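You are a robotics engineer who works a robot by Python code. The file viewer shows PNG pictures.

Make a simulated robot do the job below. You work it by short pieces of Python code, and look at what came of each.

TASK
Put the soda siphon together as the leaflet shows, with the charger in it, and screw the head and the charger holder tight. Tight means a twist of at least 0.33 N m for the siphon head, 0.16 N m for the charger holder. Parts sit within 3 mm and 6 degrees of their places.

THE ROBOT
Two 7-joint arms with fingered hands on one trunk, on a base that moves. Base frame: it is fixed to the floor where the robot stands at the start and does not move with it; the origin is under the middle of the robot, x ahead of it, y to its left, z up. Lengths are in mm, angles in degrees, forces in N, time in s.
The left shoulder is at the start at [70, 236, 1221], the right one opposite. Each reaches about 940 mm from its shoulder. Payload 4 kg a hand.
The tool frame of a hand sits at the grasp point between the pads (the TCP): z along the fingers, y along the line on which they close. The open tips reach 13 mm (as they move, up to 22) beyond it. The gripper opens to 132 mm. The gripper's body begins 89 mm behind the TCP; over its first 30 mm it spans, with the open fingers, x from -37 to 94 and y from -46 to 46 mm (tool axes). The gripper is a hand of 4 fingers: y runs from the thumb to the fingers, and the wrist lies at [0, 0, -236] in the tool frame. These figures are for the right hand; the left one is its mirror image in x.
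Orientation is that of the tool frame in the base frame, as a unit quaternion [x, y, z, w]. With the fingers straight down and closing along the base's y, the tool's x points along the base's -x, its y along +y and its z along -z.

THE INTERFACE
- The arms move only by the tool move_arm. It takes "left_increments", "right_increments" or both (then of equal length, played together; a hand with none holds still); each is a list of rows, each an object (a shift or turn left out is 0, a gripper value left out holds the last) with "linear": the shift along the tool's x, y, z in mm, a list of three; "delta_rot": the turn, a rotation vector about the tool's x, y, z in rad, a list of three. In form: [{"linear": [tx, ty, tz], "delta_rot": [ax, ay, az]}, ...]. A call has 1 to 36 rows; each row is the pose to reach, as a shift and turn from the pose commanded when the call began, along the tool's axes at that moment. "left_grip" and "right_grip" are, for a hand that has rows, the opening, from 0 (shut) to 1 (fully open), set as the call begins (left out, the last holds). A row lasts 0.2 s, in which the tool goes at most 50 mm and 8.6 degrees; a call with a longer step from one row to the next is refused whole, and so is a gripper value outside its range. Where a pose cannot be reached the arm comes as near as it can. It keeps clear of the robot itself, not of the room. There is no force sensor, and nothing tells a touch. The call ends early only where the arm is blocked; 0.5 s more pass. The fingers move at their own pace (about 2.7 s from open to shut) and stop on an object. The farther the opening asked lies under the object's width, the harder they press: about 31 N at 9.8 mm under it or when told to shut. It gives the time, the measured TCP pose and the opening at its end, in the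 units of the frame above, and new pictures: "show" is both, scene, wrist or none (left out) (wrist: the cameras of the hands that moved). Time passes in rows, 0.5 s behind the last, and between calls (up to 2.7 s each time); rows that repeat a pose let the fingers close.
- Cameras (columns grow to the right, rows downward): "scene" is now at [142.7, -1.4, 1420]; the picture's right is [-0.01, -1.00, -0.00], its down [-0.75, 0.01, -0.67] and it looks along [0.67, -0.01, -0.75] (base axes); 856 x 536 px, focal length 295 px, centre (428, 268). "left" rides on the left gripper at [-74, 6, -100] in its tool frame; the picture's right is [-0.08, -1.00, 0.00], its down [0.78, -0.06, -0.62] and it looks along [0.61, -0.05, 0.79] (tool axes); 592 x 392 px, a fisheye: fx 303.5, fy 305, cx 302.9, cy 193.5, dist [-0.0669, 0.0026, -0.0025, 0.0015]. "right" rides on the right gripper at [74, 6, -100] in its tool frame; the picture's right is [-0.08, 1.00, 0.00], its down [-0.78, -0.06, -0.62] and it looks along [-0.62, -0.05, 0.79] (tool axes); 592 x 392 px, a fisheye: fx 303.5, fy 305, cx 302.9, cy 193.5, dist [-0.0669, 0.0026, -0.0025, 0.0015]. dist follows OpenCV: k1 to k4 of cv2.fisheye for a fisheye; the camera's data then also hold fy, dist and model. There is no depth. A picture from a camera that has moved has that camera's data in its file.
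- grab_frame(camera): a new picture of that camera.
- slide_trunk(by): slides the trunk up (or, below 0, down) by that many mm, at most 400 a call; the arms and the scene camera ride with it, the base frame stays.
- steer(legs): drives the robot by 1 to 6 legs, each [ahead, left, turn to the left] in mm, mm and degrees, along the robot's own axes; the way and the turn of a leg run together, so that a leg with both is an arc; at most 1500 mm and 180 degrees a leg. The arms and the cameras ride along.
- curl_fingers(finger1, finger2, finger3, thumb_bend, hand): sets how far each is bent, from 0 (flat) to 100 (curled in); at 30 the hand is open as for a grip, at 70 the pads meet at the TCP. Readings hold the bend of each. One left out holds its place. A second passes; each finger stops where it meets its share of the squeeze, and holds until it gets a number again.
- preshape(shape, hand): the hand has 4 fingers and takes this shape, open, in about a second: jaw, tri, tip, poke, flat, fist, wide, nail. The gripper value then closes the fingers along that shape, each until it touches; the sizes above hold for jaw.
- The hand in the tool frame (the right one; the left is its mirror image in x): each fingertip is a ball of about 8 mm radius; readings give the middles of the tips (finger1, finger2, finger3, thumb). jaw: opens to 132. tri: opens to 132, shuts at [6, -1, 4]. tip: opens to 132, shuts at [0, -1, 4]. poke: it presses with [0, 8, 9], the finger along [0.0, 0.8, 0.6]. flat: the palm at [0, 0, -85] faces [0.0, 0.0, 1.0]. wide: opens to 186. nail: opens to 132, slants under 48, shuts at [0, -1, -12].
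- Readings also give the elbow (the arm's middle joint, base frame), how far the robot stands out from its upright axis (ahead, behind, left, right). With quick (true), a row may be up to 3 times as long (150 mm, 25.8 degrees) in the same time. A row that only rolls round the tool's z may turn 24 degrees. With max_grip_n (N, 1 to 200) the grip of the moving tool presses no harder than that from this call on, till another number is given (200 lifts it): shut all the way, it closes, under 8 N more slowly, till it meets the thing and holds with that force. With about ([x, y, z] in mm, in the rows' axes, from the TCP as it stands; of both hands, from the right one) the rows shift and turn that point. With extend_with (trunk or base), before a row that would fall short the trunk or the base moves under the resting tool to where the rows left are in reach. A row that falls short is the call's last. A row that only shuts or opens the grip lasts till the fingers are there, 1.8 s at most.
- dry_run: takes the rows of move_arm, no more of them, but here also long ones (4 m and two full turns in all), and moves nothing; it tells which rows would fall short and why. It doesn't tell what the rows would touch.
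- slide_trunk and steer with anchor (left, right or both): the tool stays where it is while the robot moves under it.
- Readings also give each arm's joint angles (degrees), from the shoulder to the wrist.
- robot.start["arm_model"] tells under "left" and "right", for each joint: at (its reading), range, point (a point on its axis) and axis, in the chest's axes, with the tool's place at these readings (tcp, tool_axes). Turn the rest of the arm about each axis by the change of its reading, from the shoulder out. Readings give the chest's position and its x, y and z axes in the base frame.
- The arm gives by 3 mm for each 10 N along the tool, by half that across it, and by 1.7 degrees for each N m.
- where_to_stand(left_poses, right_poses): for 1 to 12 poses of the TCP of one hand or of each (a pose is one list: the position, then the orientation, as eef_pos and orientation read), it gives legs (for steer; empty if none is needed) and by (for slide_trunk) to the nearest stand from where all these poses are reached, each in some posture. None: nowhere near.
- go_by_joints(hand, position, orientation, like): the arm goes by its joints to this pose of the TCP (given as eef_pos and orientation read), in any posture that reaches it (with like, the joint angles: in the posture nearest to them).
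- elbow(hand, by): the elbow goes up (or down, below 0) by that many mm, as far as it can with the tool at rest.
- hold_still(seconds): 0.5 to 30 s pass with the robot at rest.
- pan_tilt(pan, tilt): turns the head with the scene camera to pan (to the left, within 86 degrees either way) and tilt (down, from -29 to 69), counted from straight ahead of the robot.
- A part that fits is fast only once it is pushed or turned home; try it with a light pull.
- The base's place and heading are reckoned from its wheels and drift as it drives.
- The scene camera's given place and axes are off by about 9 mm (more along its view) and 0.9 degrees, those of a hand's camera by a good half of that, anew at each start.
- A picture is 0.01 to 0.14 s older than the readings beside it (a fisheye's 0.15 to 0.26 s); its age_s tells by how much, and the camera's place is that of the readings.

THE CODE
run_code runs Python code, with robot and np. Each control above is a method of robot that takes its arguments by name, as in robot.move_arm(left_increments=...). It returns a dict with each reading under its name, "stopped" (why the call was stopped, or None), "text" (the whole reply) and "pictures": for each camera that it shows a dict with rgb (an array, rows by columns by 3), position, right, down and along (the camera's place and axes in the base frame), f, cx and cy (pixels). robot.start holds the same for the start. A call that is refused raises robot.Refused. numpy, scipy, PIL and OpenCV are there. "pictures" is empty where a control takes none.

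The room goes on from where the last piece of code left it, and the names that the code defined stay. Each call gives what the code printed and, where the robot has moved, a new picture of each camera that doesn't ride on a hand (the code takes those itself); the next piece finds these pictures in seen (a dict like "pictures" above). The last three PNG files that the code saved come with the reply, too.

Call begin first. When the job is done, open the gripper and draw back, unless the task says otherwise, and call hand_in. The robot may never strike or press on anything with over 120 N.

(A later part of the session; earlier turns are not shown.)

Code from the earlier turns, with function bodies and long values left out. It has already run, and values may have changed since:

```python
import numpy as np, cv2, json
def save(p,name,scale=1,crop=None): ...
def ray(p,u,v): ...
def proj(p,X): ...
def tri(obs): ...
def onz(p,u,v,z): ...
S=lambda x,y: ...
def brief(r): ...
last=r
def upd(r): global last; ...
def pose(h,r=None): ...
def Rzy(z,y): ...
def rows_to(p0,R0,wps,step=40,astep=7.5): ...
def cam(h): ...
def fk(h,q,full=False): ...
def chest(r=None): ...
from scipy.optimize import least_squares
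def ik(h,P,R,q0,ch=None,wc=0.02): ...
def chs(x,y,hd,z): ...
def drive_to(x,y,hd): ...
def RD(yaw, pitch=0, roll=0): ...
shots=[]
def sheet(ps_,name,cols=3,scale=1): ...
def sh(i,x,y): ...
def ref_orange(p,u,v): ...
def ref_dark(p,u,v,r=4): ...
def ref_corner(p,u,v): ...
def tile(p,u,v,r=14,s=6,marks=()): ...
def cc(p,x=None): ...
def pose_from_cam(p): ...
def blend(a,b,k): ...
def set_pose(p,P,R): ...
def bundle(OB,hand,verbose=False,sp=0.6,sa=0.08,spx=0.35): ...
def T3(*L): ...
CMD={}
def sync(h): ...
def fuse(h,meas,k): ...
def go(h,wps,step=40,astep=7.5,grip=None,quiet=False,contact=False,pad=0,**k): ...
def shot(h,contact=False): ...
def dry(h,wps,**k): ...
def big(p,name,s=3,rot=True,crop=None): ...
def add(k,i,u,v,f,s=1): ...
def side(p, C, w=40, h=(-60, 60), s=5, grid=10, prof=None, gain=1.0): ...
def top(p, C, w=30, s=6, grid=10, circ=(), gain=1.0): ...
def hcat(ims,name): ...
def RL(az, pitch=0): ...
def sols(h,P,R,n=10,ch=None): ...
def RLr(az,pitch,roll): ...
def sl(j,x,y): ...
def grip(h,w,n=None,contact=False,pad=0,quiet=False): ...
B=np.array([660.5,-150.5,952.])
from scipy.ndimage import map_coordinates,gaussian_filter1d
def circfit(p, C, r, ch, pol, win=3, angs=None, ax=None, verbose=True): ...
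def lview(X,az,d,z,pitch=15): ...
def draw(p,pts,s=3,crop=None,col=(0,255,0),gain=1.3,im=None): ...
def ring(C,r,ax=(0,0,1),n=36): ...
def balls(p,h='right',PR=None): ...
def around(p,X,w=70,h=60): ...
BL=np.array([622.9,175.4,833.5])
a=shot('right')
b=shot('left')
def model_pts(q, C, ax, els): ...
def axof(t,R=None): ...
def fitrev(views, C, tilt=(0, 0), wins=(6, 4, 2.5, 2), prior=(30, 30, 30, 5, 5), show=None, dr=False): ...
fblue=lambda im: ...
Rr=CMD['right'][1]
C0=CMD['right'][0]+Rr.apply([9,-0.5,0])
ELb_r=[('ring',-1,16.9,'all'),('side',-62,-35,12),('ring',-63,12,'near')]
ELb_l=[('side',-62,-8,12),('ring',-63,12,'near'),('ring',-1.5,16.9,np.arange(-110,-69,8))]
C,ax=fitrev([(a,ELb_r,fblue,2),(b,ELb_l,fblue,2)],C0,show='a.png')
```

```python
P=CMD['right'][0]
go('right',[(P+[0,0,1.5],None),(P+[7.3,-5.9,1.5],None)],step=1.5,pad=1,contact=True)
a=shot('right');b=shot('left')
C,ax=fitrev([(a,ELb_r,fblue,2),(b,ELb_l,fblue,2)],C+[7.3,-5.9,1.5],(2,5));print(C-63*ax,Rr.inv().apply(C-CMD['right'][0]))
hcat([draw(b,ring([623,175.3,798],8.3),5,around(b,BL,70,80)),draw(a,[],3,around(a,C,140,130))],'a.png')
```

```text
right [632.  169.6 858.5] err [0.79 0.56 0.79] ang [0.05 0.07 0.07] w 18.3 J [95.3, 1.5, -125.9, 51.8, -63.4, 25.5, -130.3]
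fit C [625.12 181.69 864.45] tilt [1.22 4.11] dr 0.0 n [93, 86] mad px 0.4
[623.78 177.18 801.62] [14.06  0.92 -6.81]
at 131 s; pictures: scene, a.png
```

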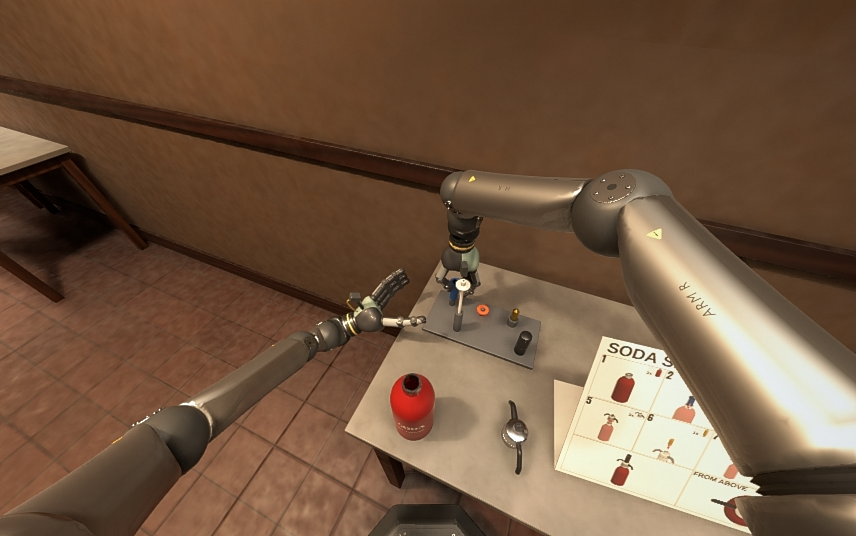

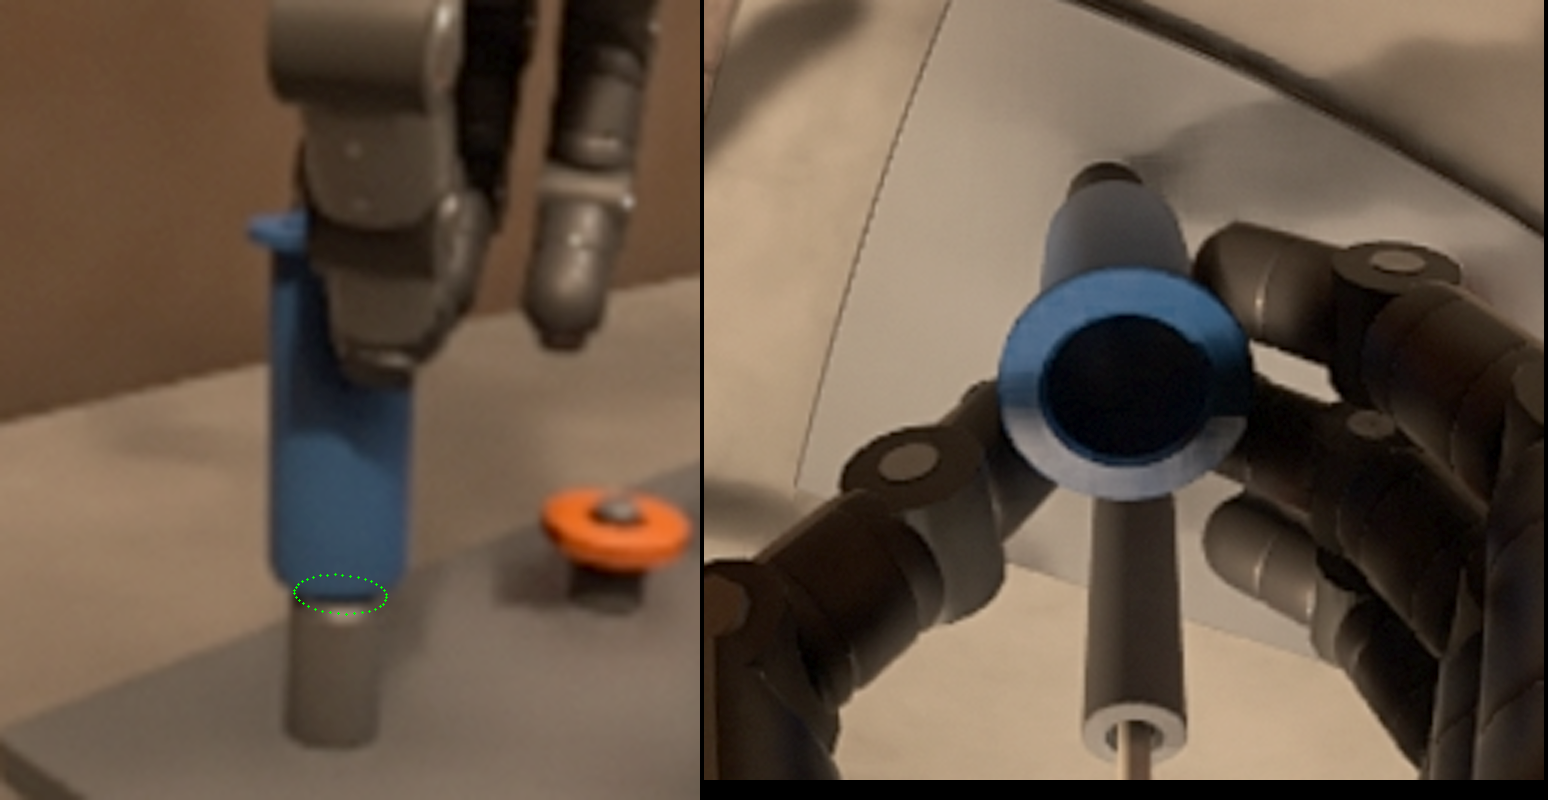

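```python
P=CMD['right'][0]
go('right',[(P+[-0.7,-1.6,0],None),(P+[-0.7,-1.6,-8],None,2),(P+[-1.8,-5.5,-20],None,3),(P+[-1.8,-6,-31],None,3)],step=2,pad=1,contact=True)
a=shot('right');b=shot('left')
C,ax=fitrev([(a,ELb_r,fblue,2),(b,ELb_l,fblue,2)],C+[-1.8,-6,-31],(0,1));print(C-63*ax,Rr.inv().apply(C-CMD['right'][0]))
hcat([draw(b,ring([623,175.3,798],8.3),5,around(b,BL,70,80)),draw(a,[],3,around(a,C,140,130))],'a.png')
```

```text
right [630.2 163.6 826.9] err [0.63 0.54 0.27] ang [0.05 0.09 0.05] w 19.8 J [92.3, 0.8, -126.5, 50.9, -61.4, 23.7, -129.5]
fit C [622.8  174.59 833.82] tilt [0.2  0.99] dr -0.0 n [96, 81] mad px 0.57
[622.58 173.49 770.83] [13.45 -0.01 -7.05]
at 134 s; pictures: scene, a.png
```

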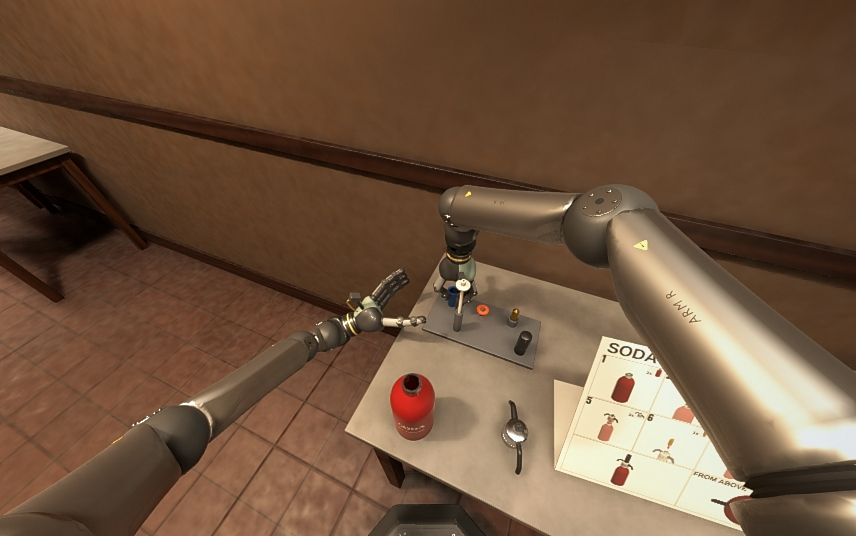

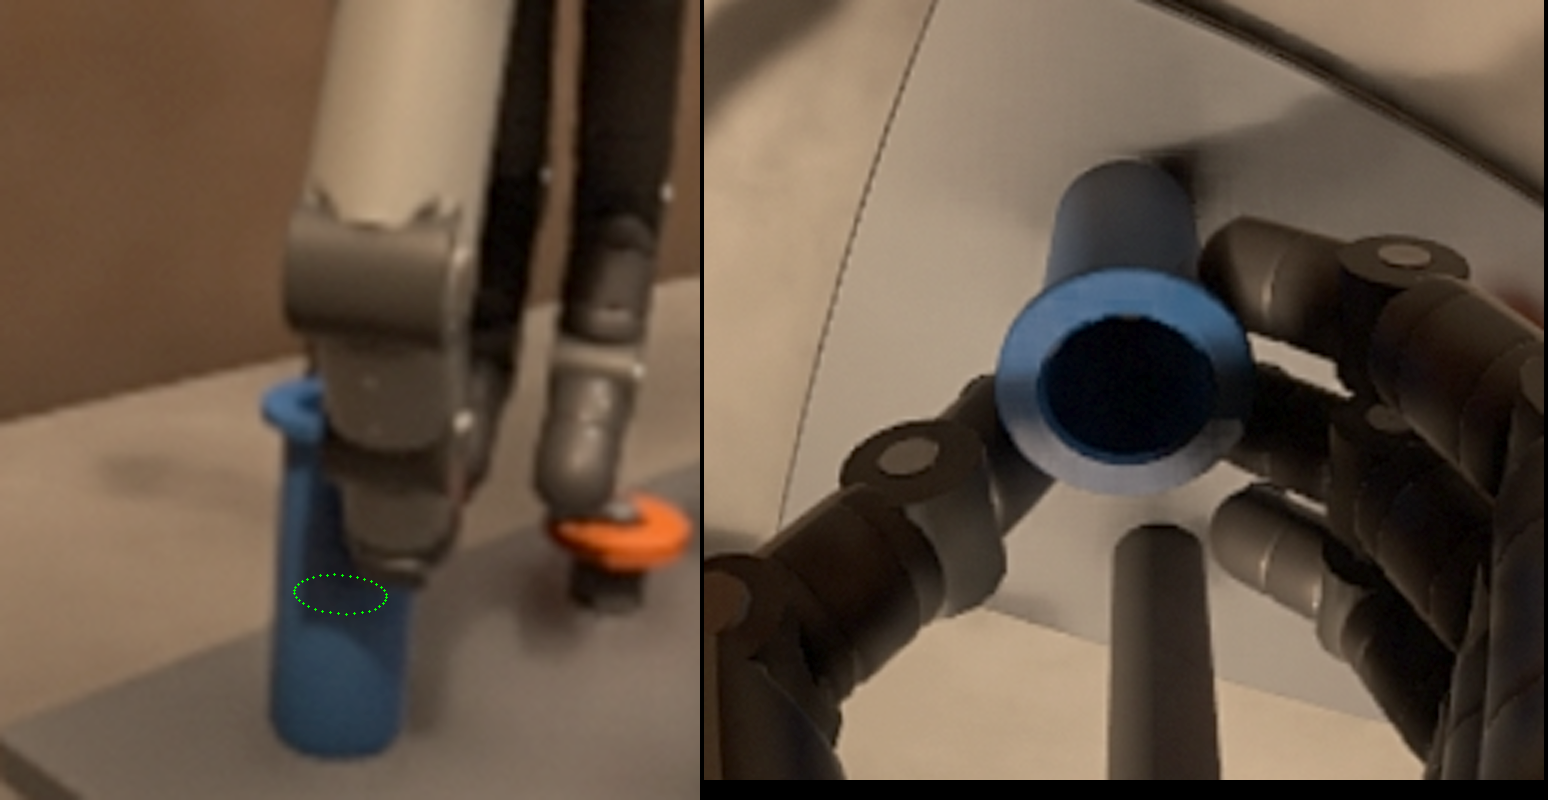

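```python
P=CMD['right'][0]
go('right',[(P+[0,0,-3],None)],pad=1,contact=True)
grip('right',50,pad=3)
go('right',[((623,175,824),None),((623,175,880),None,20)],step=6,pad=1)
def gq(h,w=None,n=None,d=0.02):
    k={} if n is None else {'max_grip_n':n}
    if w is not None:k[h+'_grip']=float(np.clip(w/132,0,1))
    r=upd(robot.move_arm(**{h+'_increments':[{'linear':[0,0,0],'delta_rot':[0,0,1e-5]}]},**k))
    t=np.array(r[h+'_fingertips']);print(r['clock'],'w',r[h+'_width'],'f2',t[1],'th',t[3],'f1',t[0],r[h+'_bend'])
print('fast');gq('right',20,200);gq('right');gq('right');gq('right',50);gq('right');gq('right')
print('slow');gq('right',0,4)
for i in range(7):gq('right')
gq('right',50,14);gq('right')
```

```text
right [629.6 163.1 823. ] err [ 0.05  0.14 -0.76] ang [-0.11  0.05  0.02] w 20.5 J [91.9, 0.6, -126.7, 50.5, -61.2, 23.8, -129.6]
w 49.6 [[23.4, 32.7, 5.0], [0.0, 33.5, 4.7], [-22.5, 32.6, 5.3], [-0.4, -34.0, 3.8]] [55.0, 55.0, 55.0, 55.0] None
right [623.7 175.1 880.6] err [0.7 0.1 0.6] ang [0.05 0.09 0.02] w 49.6 J [97.2, -0.4, -126.8, 49.2, -64.9, 28.7, -131.2]
fast
139.5 w 19.4 f2 [-0.4 17.7  5.4] th [  0.4 -16.7   3.1] f1 [23.7 17.5  4.6] [65.0, 64.0, 64.0, 65.0]
139.8 w 19.4 f2 [ 0.1 18.   5.1] th [  0.  -19.9   3.8] f1 [23.7 17.5  4.6] [64.0, 64.0, 64.0, 64.0]
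140.1 w 19.5 f2 [ 0.1 18.   5.1] th [  0.  -19.9   3.8] f1 [23.7 17.5  4.6] [64.0, 64.0, 64.0, 64.0]
141.1 w 48.8 f2 [ 0.1 32.1  5.4] th [ -0.2 -33.7   4.3] f1 [24.  33.1  5.9] [55.0, 55.0, 55.0, 55.0]
141.4 w 49.1 f2 [ 0.1 32.1  5.4] th [ -0.2 -33.7   4.3] f1 [24.  33.1  5.9] [55.0, 55.0, 55.0, 55.0]
141.7 w 49.1 f2 [ 0.1 32.1  5.4] th [ -0.2 -33.7   4.3] f1 [24.  33.1  5.9] [55.0, 55.0, 55.0, 55.0]
slow
144.2 w 0.0 f2 [-0.2  5.4  6.1] th [-0.1 -8.3  3. ] f1 [22.3  5.5  5.3] [71.0, 71.0, 72.0, 70.0]
144.6 w 0.0 f2 [-0.2  5.4  6.1] th [-0.1 -8.3  3. ] f1 [23.2  4.4  4.1] [72.0, 70.0, 72.0, 70.0]
144.9 w 0.0 f2 [-0.2  5.4  6.1] th [-0.1 -8.3  3. ] f1 [23.2  4.4  4.1] [72.0, 70.0, 72.0, 70.0]
145.2 w 0.0 f2 [-0.2  5.4  6.1] th [-0.1 -8.3  3. ] f1 [23.2  4.4  4.1] [72.0, 70.0, 72.0, 70.0]
145.5 w 0.0 f2 [-0.2  5.4  6.1] th [-0.1 -8.3  3. ] f1 [23.2  4.4  4.1] [72.0, 70.0, 72.0, 70.0]
145.8 w 0.0 f2 [-0.2  5.4  6.1] th [-0.1 -8.3  3. ] f1 [23.2  4.4  4.1] [72.0, 70.0, 72.0, 70.0]
146.1 w 0.0 f2 [-0.2  5.4  6.1] th [-0.1 -8.3  3. ] f1 [23.2  4.4  4.1] [72.0, 70.0, 72.0, 70.0]
146.4 w 0.0 f2 [-0.2  5.4  6.1] th [-0.1 -8.3  3. ] f1 [23.2  4.4  4.1] [72.0, 70.0, 72.0, 70.0]
147.6 w 49.5 f2 [ 0.1 32.4  4.5] th [ -0.1 -34.3   3.2] f1 [23.8 33.1  4.9] [55.0, 55.0, 55.0, 55.0]
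147.9 w 49.5 f2 [ 0.1 32.4  4.5] th [ -0.1 -34.3   3.2] f1 [23.8 33.1  4.9] [55.0, 55.0, 55.0, 55.0]
at 148 s; pictures: scene
```

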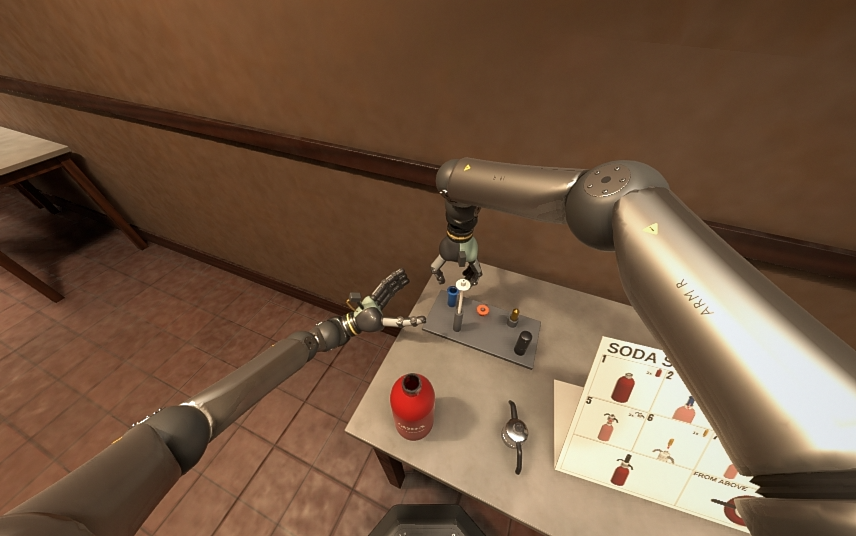

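```python
sg=[1]
def gm(h,w=None,n=None):
    k={} if n is None else {'max_grip_n':n}
    sg[0]*=-1;P,R=CMD[h]
    r=go(h,[(P+[0,0,3*sg[0]],None)],grip=None if w is None else w/132,quiet=True,**k)
    t=np.array(r[h+'_fingertips']);print(r['clock'],'w',r[h+'_width'],'f2',t[1],'th',t[3],'f1',t[0],r[h+'_bend'])
print('slow');gm('right',0,4);gm('right');gm('right');gm('right')
grip('right',62,n=14);print('fast');gm('right',0,14);gm('right')
grip('right',50,n=14);print('fast');gm('right',0,14);gm('right')
print('open');gm('right',60,14);gm('right')
grip('right',50,n=14)
```

```text
slow
148.6 w 38.2 f2 [ 0.4 27.3  5.1] th [  0.3 -28.9   4.4] f1 [23.  27.2  5.2] [59.0, 58.0, 59.0, 58.0]
149.6 w 9.4 f2 [ 0.3 12.2  5.5] th [  0.  -15.4   4.1] f1 [23.3 12.2  4.9] [68.0, 67.0, 67.0, 67.0]
150.5 w 0.1 f2 [0.4 6.5 5.9] th [-0.3 -7.7  3.6] f1 [23.7  2.3  4.6] [72.0, 70.0, 72.0, 70.0]
151.1 w 0.1 f2 [0.4 6.5 5.9] th [-0.3 -7.7  3.6] f1 [23.7  2.3  4.6] [72.0, 70.0, 72.0, 70.0]
w 61.2 [[22.6, 39.1, 5.2], [0.2, 38.7, 5.5], [-22.8, 38.8, 4.5], [0.1, -40.6, 3.7]] [51.0, 51.0, 51.0, 51.0] None
fast
152.9 w 51.0 f2 [-0.1 33.7  4.7] th [ -0.4 -35.8   3.8] f1 [23.  34.5  5.5] [54.0, 54.0, 54.0, 54.0]
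153.9 w 20.7 f2 [ 0.1 18.9  5.4] th [  0.2 -21.7   4.3] f1 [23.8 16.7  5.8] [64.0, 63.0, 63.0, 64.0]
w 48.5 [[22.5, 32.6, 5.8], [0.5, 32.8, 4.5], [-22.8, 32.9, 5.0], [0.5, -35.5, 3.8]] [55.0, 55.0, 55.0, 55.0] None
fast
156.0 w 36.4 f2 [-0.2 28.5  4.5] th [ -0.5 -29.6   4.6] f1 [23.2 26.4  6.6] [59.0, 58.0, 58.0, 59.0]
157.0 w 2.7 f2 [ 0.8 14.   4.9] th [  0.4 -11.5   3.6] f1 [22.7  6.9  6.2] [70.0, 67.0, 69.0, 69.0]
open
157.7 w 26.2 f2 [-0.5 21.8  5.5] th [  0.3 -23.    3.7] f1 [22.6 21.5  4.8] [62.0, 62.0, 62.0, 62.0]
158.6 w 59.0 f2 [ 0.1 38.4  5.2] th [ -0.6 -39.    4.7] f1 [23.5 37.6  4.9] [52.0, 52.0, 52.0, 52.0]
w 49.0 [[22.5, 32.2, 4.9], [0.0, 32.1, 4.6], [-23.1, 33.3, 5.8], [0.9, -33.8, 3.0]] [55.0, 55.0, 55.0, 55.0] None
at 160 s; pictures: scene
```

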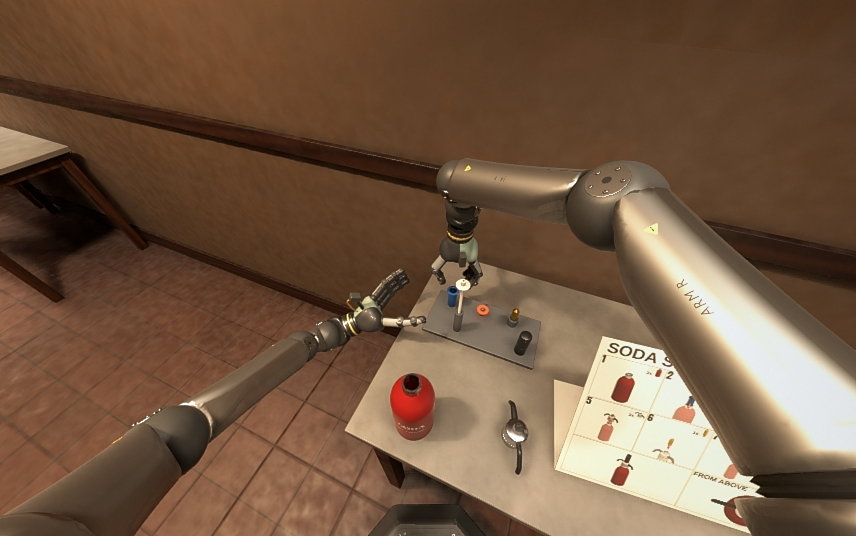

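```python
for i,p in enumerate(shots):
    if i>20: print(i,p['hand'],p['P'],p['tips'][1],p['tips'][3])
ids=[i for i,p in enumerate(shots) if i>20 and p['hand']=='right' and 830<p['P'][2]<858][:3];print(ids)
hcat([draw(shots[i],[],3,(210,90,400,290),gain=1.6) for i in ids],'a.png')
for i in ids:
    C,ax=fitrev([(shots[i],ELb_r,fblue,2)],shots[i]['P']+[0,0,[-4,3,6][ids.index(i)]],wins=(9,6,4,2.5,2));print(shots[i]['Rh'].inv().apply(C-shots[i]['P']))
```

```text
21 right [ 658.13 -152.43  999.19] [0.1, 73.7, 5.9] [0.6, -75.2, 2.9]
22 left [ 519.74 -194.66  960.32] [0.4, 73.8, 5.1] [0.2, -76.1, 3.9]
23 left [ 519.69 -194.59  960.35] [0.4, 73.8, 5.1] [0.2, -76.1, 3.9]
24 left [ 519.64 -194.53  960.37] [0.4, 73.8, 5.1] [0.2, -76.1, 3.9]
25 right [ 658.11 -152.49  999.2 ] [0.4, 17.1, 5.7] [0.7, -17.2, 4.5]
26 right [ 621.99  175.51 1050.66] [0.0, 36.6, 6.1] [-0.5, -38.6, 4.0]
27 right [621.84 176.17 874.87] [0.0, 36.6, 6.1] [-0.5, -38.6, 4.0]
28 left [538.91  83.52 864.66] [0.4, 73.8, 5.1] [0.2, -76.1, 3.9]
29 right [622.81 175.22 837.83] [-0.1, 33.1, 5.7] [0.5, -32.5, 3.6]
30 left [539.02  83.67 864.57] [0.4, 73.8, 5.1] [0.2, -76.1, 3.9]
31 right [624.07 174.92 836.02] [0.4, 19.8, 4.7] [0.0, -21.3, 3.5]
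32 right [623.99 175.   856.18] [0.4, 21.5, 5.5] [-0.4, -22.8, 1.7]
33 left [539.1   83.72 864.5 ] [0.4, 73.8, 5.1] [0.2, -76.1, 3.9]
34 right [623.93 174.98 856.28] [-0.3, 16.8, 5.7] [-0.9, -17.9, 3.1]
35 left [539.17  83.76 864.47] [0.4, 73.8, 5.1] [0.2, -76.1, 3.9]
36 right [631.62 169.17 857.69] [-0.3, 16.8, 5.7] [-0.9, -17.9, 3.1]
37 left [539.24  83.79 864.43] [0.4, 73.8, 5.1] [0.2, -76.1, 3.9]
38 right [629.63 162.95 826.92] [0.7, 16.7, 5.1] [-0.1, -19.6, 2.5]
39 left [539.29  83.8  864.39] [0.4, 73.8, 5.1] [0.2, -76.1, 3.9]
[29, 31, 32]
fit C [623.87 174.27 833.83] tilt [-0.11 -0.08] dr 0.0 n [92] mad px 0.21
[-1.36  0.44  4.  ]
fit C [624.62 177.46 843.68] tilt [3.   1.54] dr -0.0 n [86] mad px 0.41
[ 1.92  1.75 -7.67]
fit C [621.17 182.33 862.09] tilt [0.64 6.2 ] dr -0.0 n [86] mad px 0.31
[ 7.76  1.23 -5.9 ]
at 160 s; pictures: a.png
```

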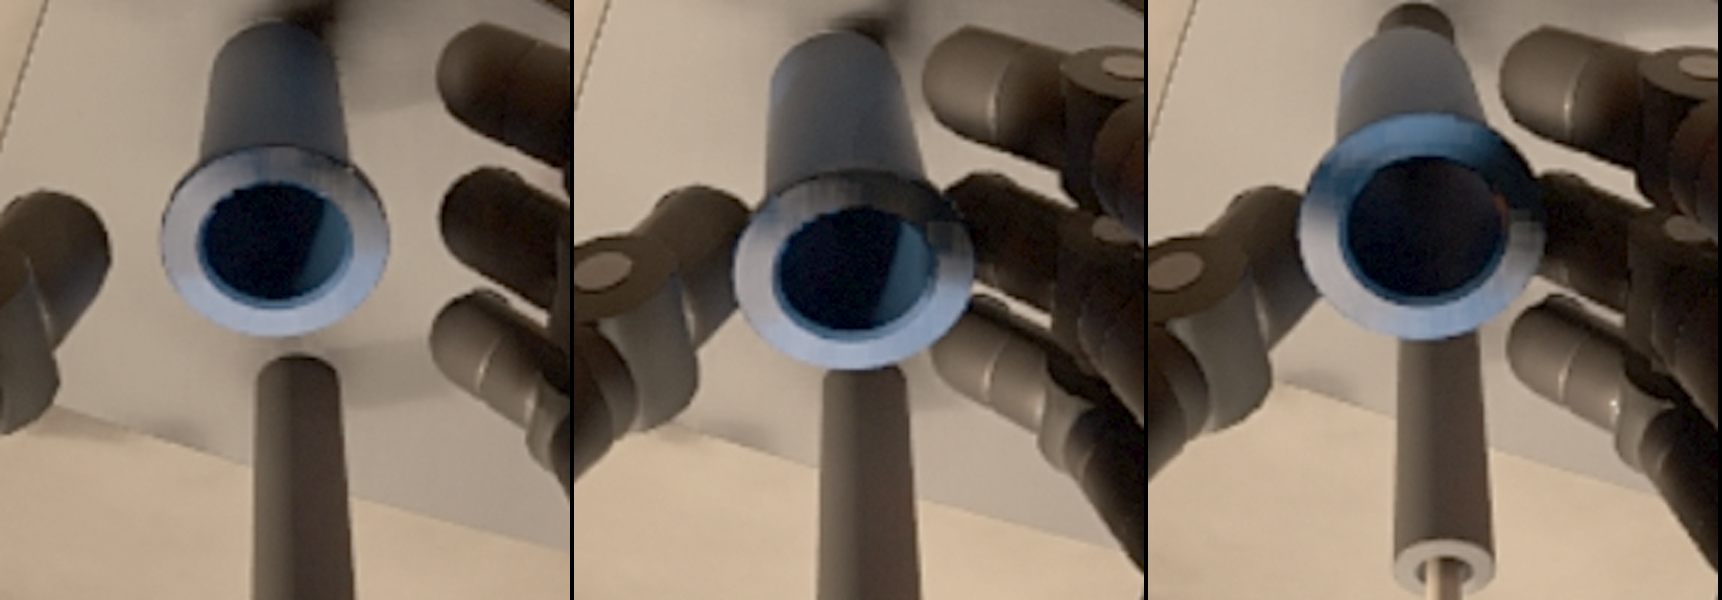

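```python
def inhand(C,p): return p['Rh'].inv().apply(C-p['P'])
def blue_look(C0,tilt=(0,0),left=True,wins=(6,4,2.5,2)):
    a=shot('right');V=[(a,ELb_r,fblue,2)];b=None
    if left: b=shot('left');V.append((b,ELb_l,fblue,2))
    C,ax=fitrev(V,C0,tilt,wins=wins);print('  in hand',inhand(C,a),'bottom',C-63*ax);return C,ax,a,b
go('right',[((623.3,175,838.5),RD(300))],step=12,pad=1)
C,ax,a,b=blue_look(np.array([623,175,833.8]))
tg=C+RD(300).apply([0,0.7,0]);tg[2]=C[2]+4.4
go('right',[(tg,RD(300))],pad=1)
grip('right',0,n=4,pad=5)
C,ax,a,b=blue_look(C);i1=draw(a,balls(a),3,(190,70,420,290),gain=1.6)
go('right',[(CMD['right'][0]+[0,0,10],None)],step=5,pad=1);print(last['right_fingertips'])
C,ax,a,b=blue_look(C+[0,0,10])
hcat([i1,draw(a,balls(a),3,(190,70,420,290),gain=1.6),draw(b,[],4,around(b,BL,60,80))],'a.png')
```

```text
right [621.  175.3 839.1] err [-2.3  0.3  0.6] ang [0.06 0.1  0.16] w 50.1 J [92.7, -2.1, -128.8, 45.4, -61.8, 28.1, -131.3]
fit C [622.9  173.72 832.72] tilt [ 0.08 -0.26] dr -0.0 n [96, 65] mad px 0.34
  in hand [-1.08  0.16  6.2 ] bottom [622.81 174.   769.72]
right [624.4 173.3 837.6] err [ 0.9  -0.77  0.48] ang [-0.02 -0.26 -0.26] w 50.1 J [92.5, -1.8, -128.6, 45.7, -61.8, 27.7, -130.8]
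w 20.0 [[22.8, 6.4, 6.1], [0.1, 21.2, 6.2], [-22.3, 7.1, 4.2], [-0.4, -26.0, 3.3]] [71.0, 62.0, 71.0, 60.0] None
fit C [622.56 173.9  835.34] tilt [0.31 0.46] dr -0.0 n [56, 83] mad px 0.36
  in hand [ 0.86 -0.88  2.16] bottom [622.22 173.4  772.34]
right [622.8 174.5 847.5] err [-0.84  0.69  0.18] ang [ 0.06 -0.12 -0.19] w 20.0 J [93.7, -1.4, -128.1, 46.8, -62.5, 27.8, -130.6]
[[23.1, 5.3, 5.0], [0.3, 20.6, 5.4], [-22.3, 7.1, 4.2], [-0.4, -26.0, 3.3]]
fit C [621.96 172.84 844.51] tilt [ 0.18 -1.72] dr -0.0 n [65, 87] mad px 0.54
  in hand [-0.01 -1.5   2.78] bottom [621.76 174.73 781.54]
at 165 s; pictures: scene, a.png
```

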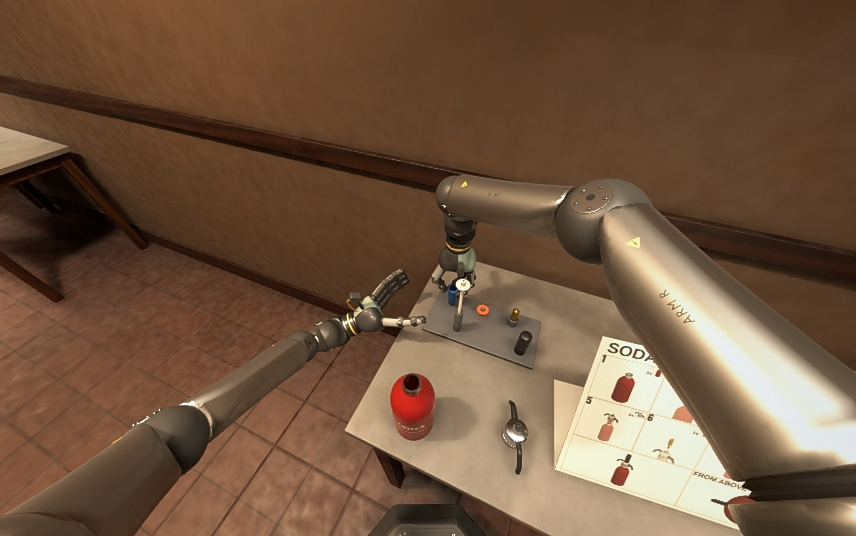

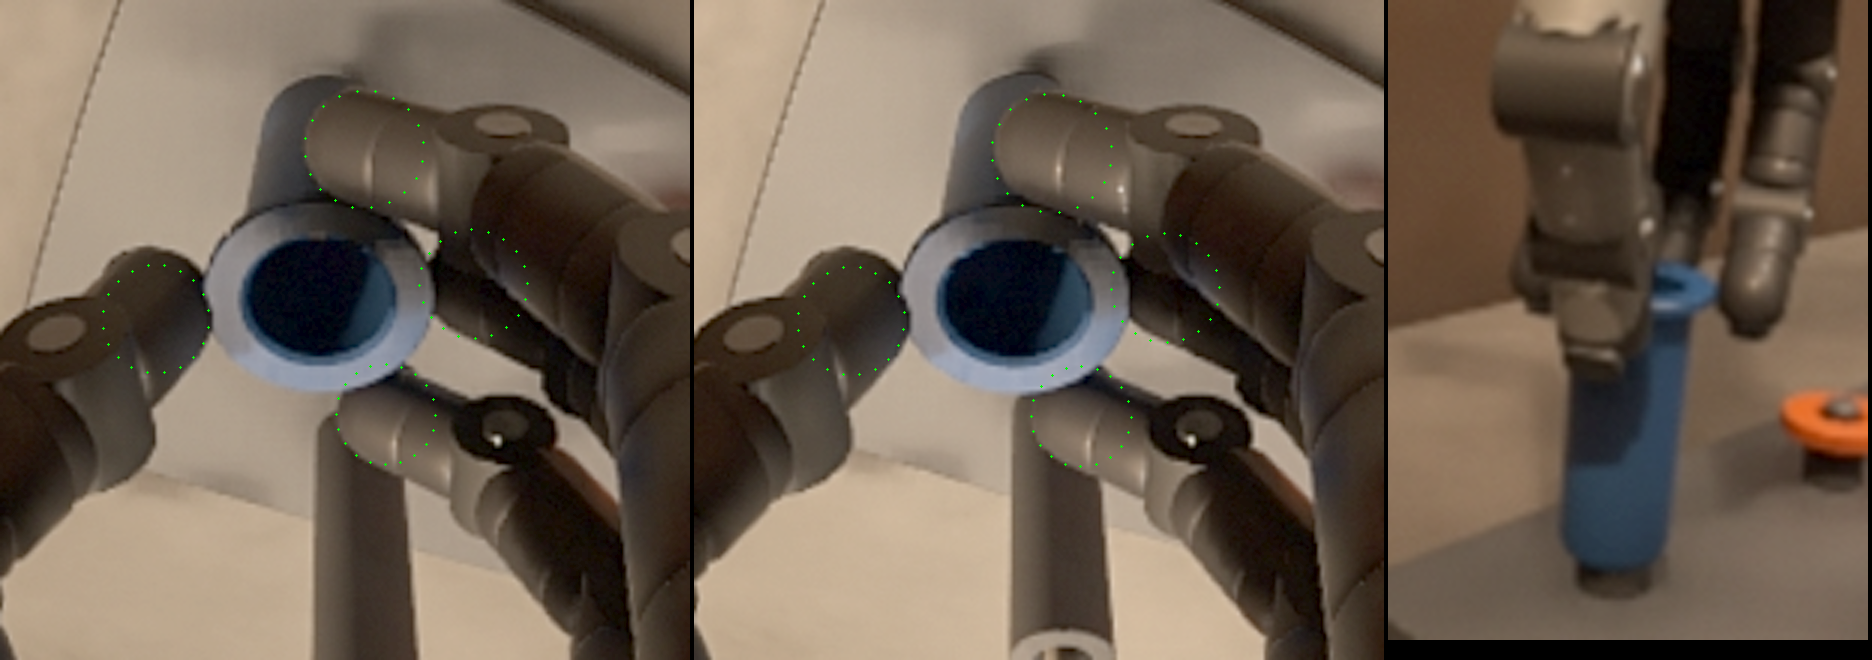

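```python
PV,RV=lview(B,20,235,1000);print(PV)
go('left',[((470,-20,920),RL(40,15)),((470,-190,960),RL(22,15)),(PV,RV)],pad=1)
P=CMD['right'][0]
go('right',[(P+[0,0,30],None,8),(P+[-5,8,100],None,20)],pad=0)
C,ax,a,b=blue_look(C+[-5,8,100],left=False)
go('right',[(P+[-5,8,225],None,30),((B[0],B[1],1070),RD(290),30),((B[0],B[1],1030),RD(290),20)],pad=1)
C,ax,a,b=blue_look(np.array([B[0],B[1],1027]))
hcat([draw(a,ring(B,17),3,(190,20,420,290),gain=1.6),side(b,B,50,(-30,100),5,gain=1.4)],'a.png')
```

```text
[ 550.49 -196.93  954.4 ]
left [ 549.3 -196.3  955.7] err [-1.19  0.63  1.3 ] ang [-0.06 -0.36  0.27] w 131.8 J [17.9, 66.2, -58.6, 102.0, -12.1, 70.7, 128.1]
right [620.6 181.7 946.8] err [ 2.17  0.   -0.51] ang [ 0.   -0.2  -0.14] w 20.0 J [103.7, -1.5, -127.6, 48.2, -69.3, 35.0, -132.9]
fit C [618.01 182.96 947.11] tilt [7.4  1.34] dr -0.0 n [37] mad px 0.6
  in hand [ 2.17 -0.34  0.13] bottom [609.94 181.5  884.64]
right [ 661.7 -150.8 1030.8] err [ 1.2 -0.3  0.8] ang [ 0.03 -0.16  0.27] w 20.0 J [121.7, 7.5, -101.4, 120.7, -67.6, 23.3, -60.6]
fit C [ 662.2  -154.26 1024.32] tilt [ 3.2  -1.89] dr 0.0 n [60, 70] mad px 0.43
  in hand [-3.52 -0.09  6.14] bottom [ 658.69 -152.19  961.46]
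at 175 s; pictures: scene, a.png
```

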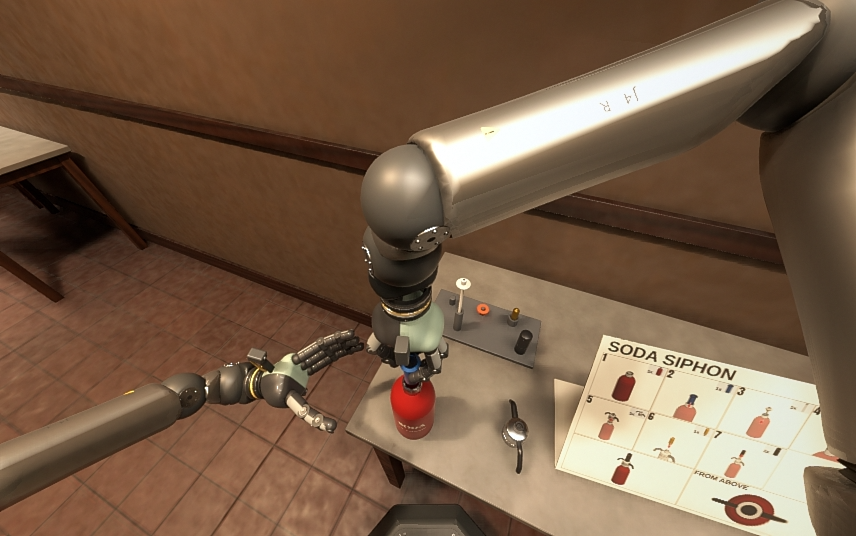

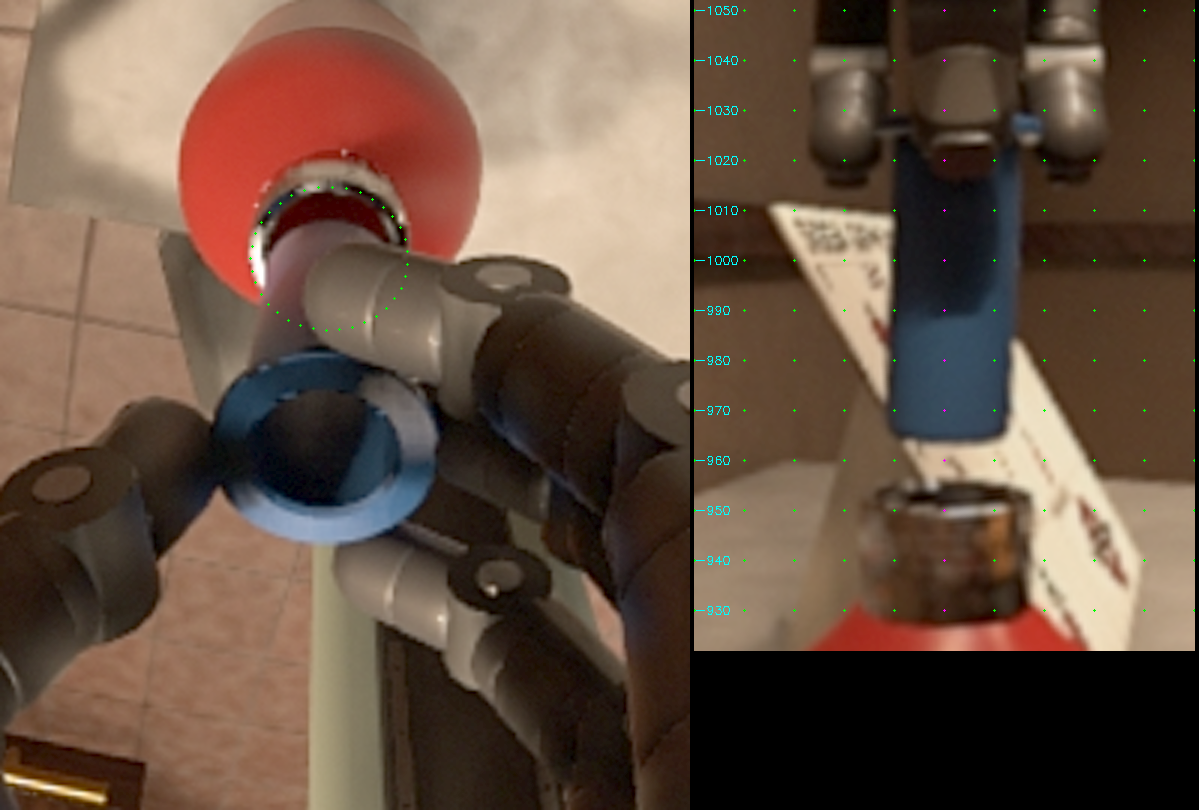

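```python
P=CMD['right'][0]
go('right',[(P+[1,1,0],None),(P+[1,1,-25],None,4)],pad=1)
a=shot('right');b=shot('left');i1=side(b,B,50,(-30,100),4,gain=1.4)
go('right',[(P+[0,1.5,-60],None,6),(P+[0,1.5,-70],None,3)],pad=1)
a=shot('right');b=shot('left');print(last['right_fingertips'])
hcat([i1,side(b,B,50,(-30,60),6,gain=1.4),draw(a,ring(B,17),3,(190,20,420,290),gain=1.6)],'a.png')
```

```text
right [ 663.  -150.3 1005.9] err [ 1.19 -0.57  0.65] ang [ 0.03 -0.11  0.2 ] w 20.0 J [119.0, 6.5, -103.6, 120.6, -66.6, 19.7, -60.5]
right [ 661.  -149.3  960.9] err [ 0.19 -0.07  0.65] ang [ 0.06 -0.23  0.14] w 20.0 J [114.3, 4.5, -107.5, 119.6, -65.0, 13.7, -60.9]
[[22.7, 6.2, 5.7], [-0.6, 21.8, 4.7], [-22.3, 6.4, 3.9], [0.1, -24.3, 2.8]]
at 180 s; pictures: scene, a.png
```

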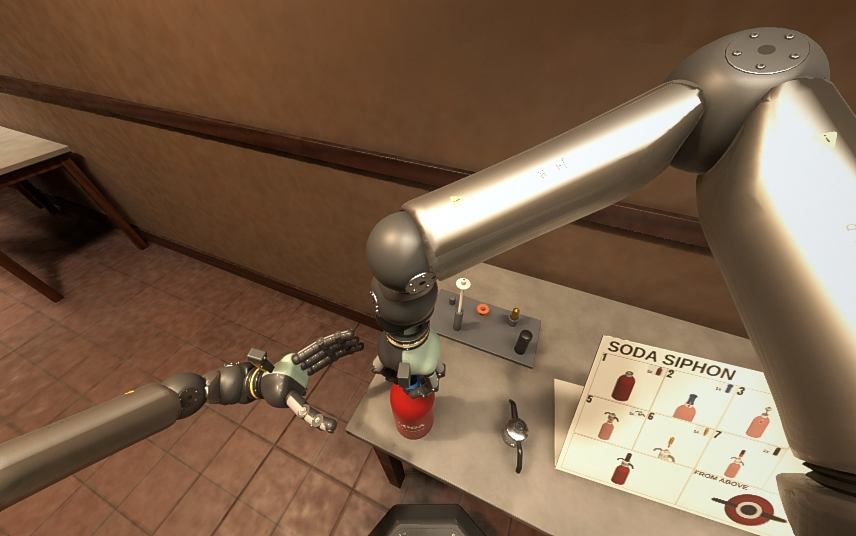

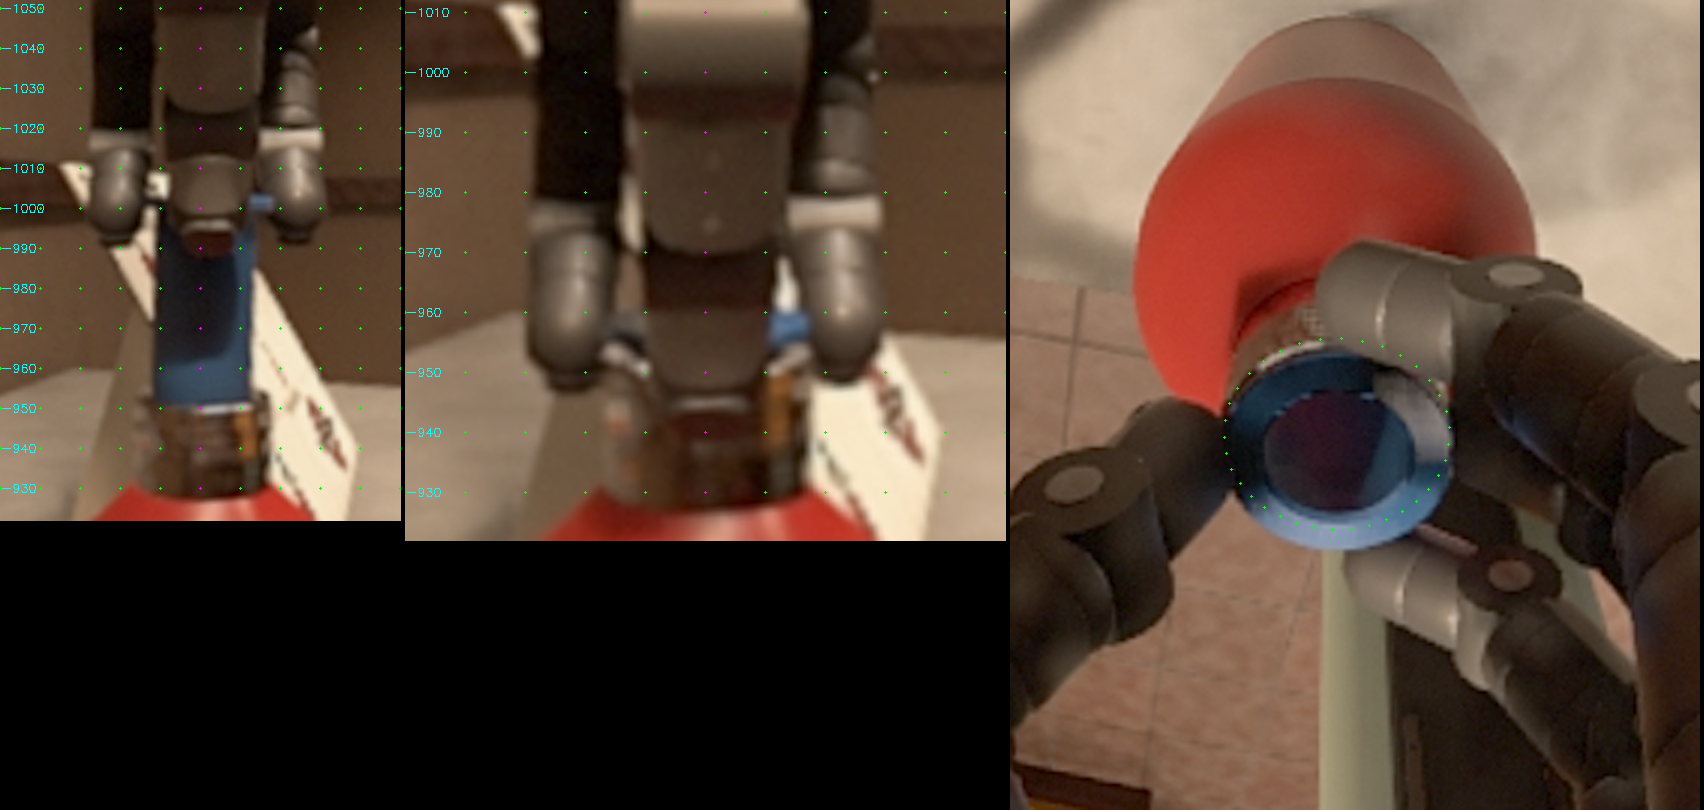

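```python
P=CMD['right'][0]
go('right',[(P+[-0.3,-0.3,-2],None)],pad=1,contact=True)
grip('right',56,pad=3)
go('right',[(P+[0,0,35],None,10)],pad=1)
a=shot('right');b=shot('left')
C,r_=circfit(a,B+[0,0,3],11.2,[0,0,1],1)
hcat([side(b,B,40,(-30,30),8,gain=1.4),draw(a,ring(B,17),4,around(a,B,100,100),gain=1.6)],'a.png')
```

```text
right [ 659.5 -150.   959.7] err [-1.   -0.3   1.08] ang [ 0.01 -0.01  0.1 ] w 19.5 J [114.6, 4.3, -108.3, 119.6, -64.1, 13.5, -60.8]
w 55.9 [[22.7, 35.5, 5.0], [0.3, 36.2, 5.3], [-23.1, 35.9, 6.2], [-0.1, -37.9, 4.8]] [53.0, 53.0, 53.0, 53.0] None
right [ 660.1 -147.2  993.4] err [-0.7   2.2  -2.22] ang [ 0.01 -0.01  0.1 ] w 55.9 J [117.8, 5.9, -105.1, 120.0, -65.9, 18.0, -61.0]
circle [ 659.7  -151.48  955.  ] r 11.21 mad 0.24
at 185 s; pictures: scene, a.png
```

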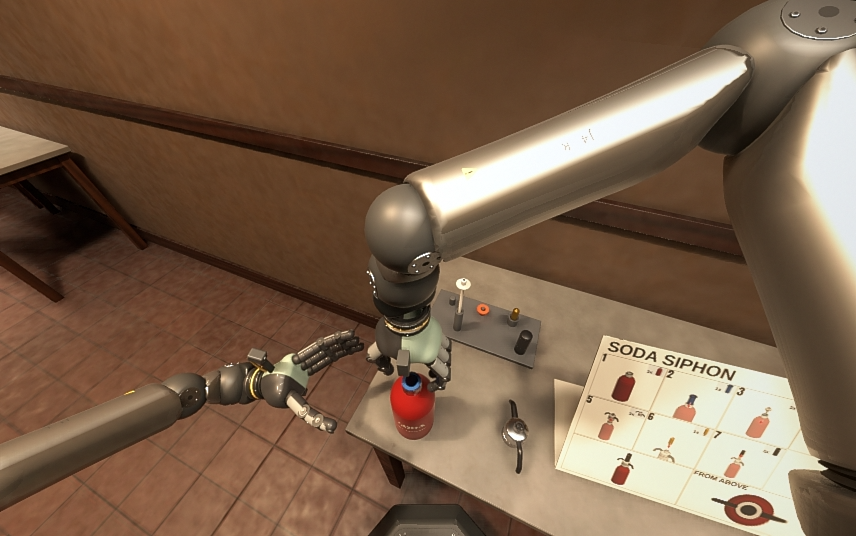

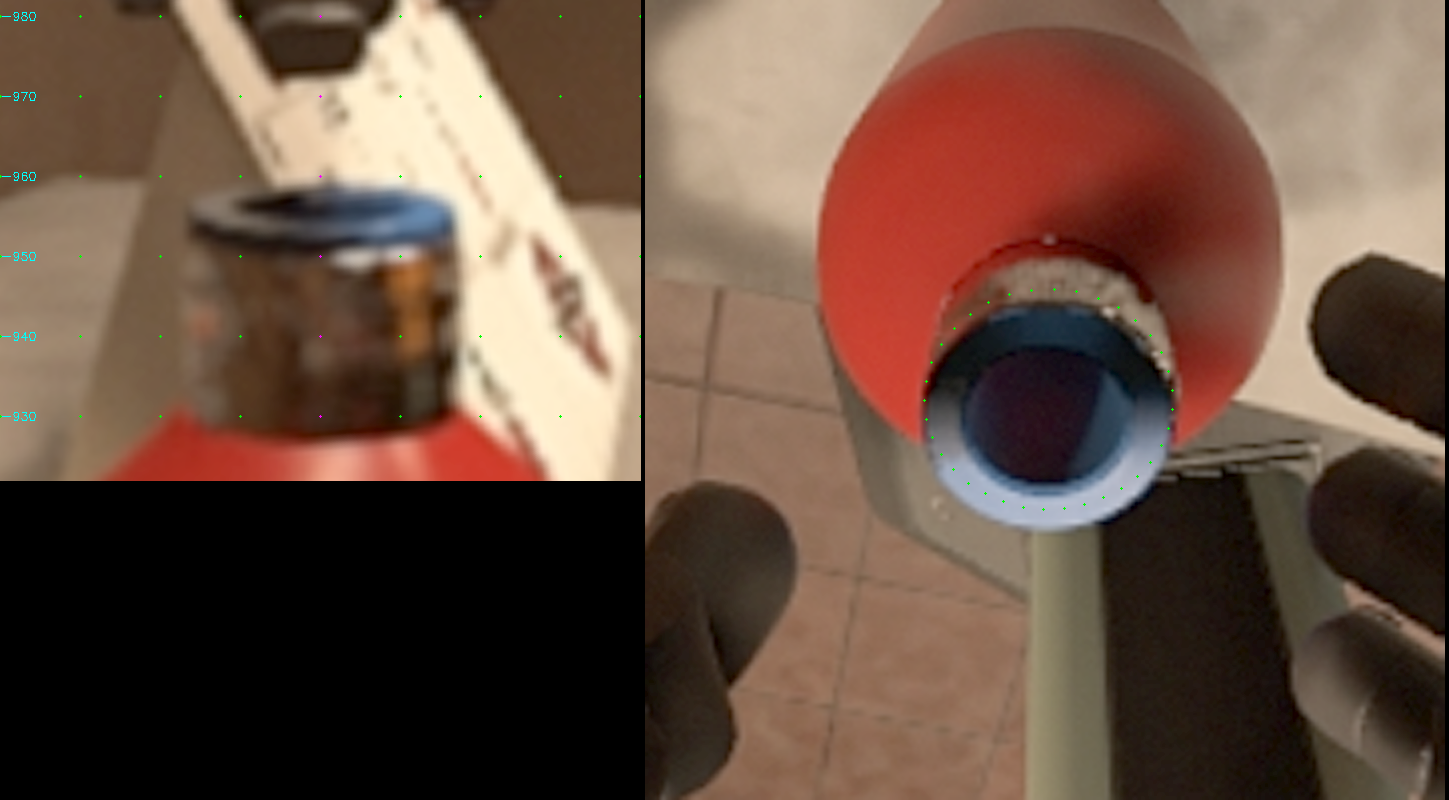

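```python
B=np.array([660,-151,956.])
RI=np.array([665.4,101.5,954.5])
go('right',[((660,-150,1030),None),((665.4,101.5,1030),RD(290)),((665.4,101.5,990),RD(290),20)],pad=1,grip=50/132)
P,R=lview(RI,30,230,1000);print(P)
go('left',[((500,-190,960),RL(20,15)),((500,-20,960),RL(28,15)),(P,R)],pad=1)
a=shot('right');b=shot('left')
fwhite=lambda im:im.sum(2)/3
circfit(a,RI,16.8,[1,1,1],-1);C,_=circfit(a,RI+[0,0,13.2],2.7,[1,1,1],1,win=1.5)
hcat([side(b,RI,40,(-50,60),7,gain=1.2),draw(a,ring(RI,16.8),4,around(a,RI,100,100),gain=1.3)],'a.png')
```

```text
right [666.3 102.2 989.3] err [ 0.9  0.7 -0.7] ang [ 0.12 -0.23 -0.21] w 50.3 J [116.3, 12.4, -123.5, 85.2, -64.8, 27.6, -103.4]
[569.45  39.18 954.4 ]
left [572.2  40.8 954.6] err [2.75 1.62 0.2 ] ang [ 0.11  0.14 -0.3 ] w 131.8 J [36.7, 36.6, -57.8, 74.9, -20.4, 59.2, 130.0]
circle [664.98 101.83 954.5 ] r 16.44 mad 0.1
circle [664.91 101.95 967.7 ] r 2.66 mad 0.01
at 190 s; pictures: scene, a.png
```

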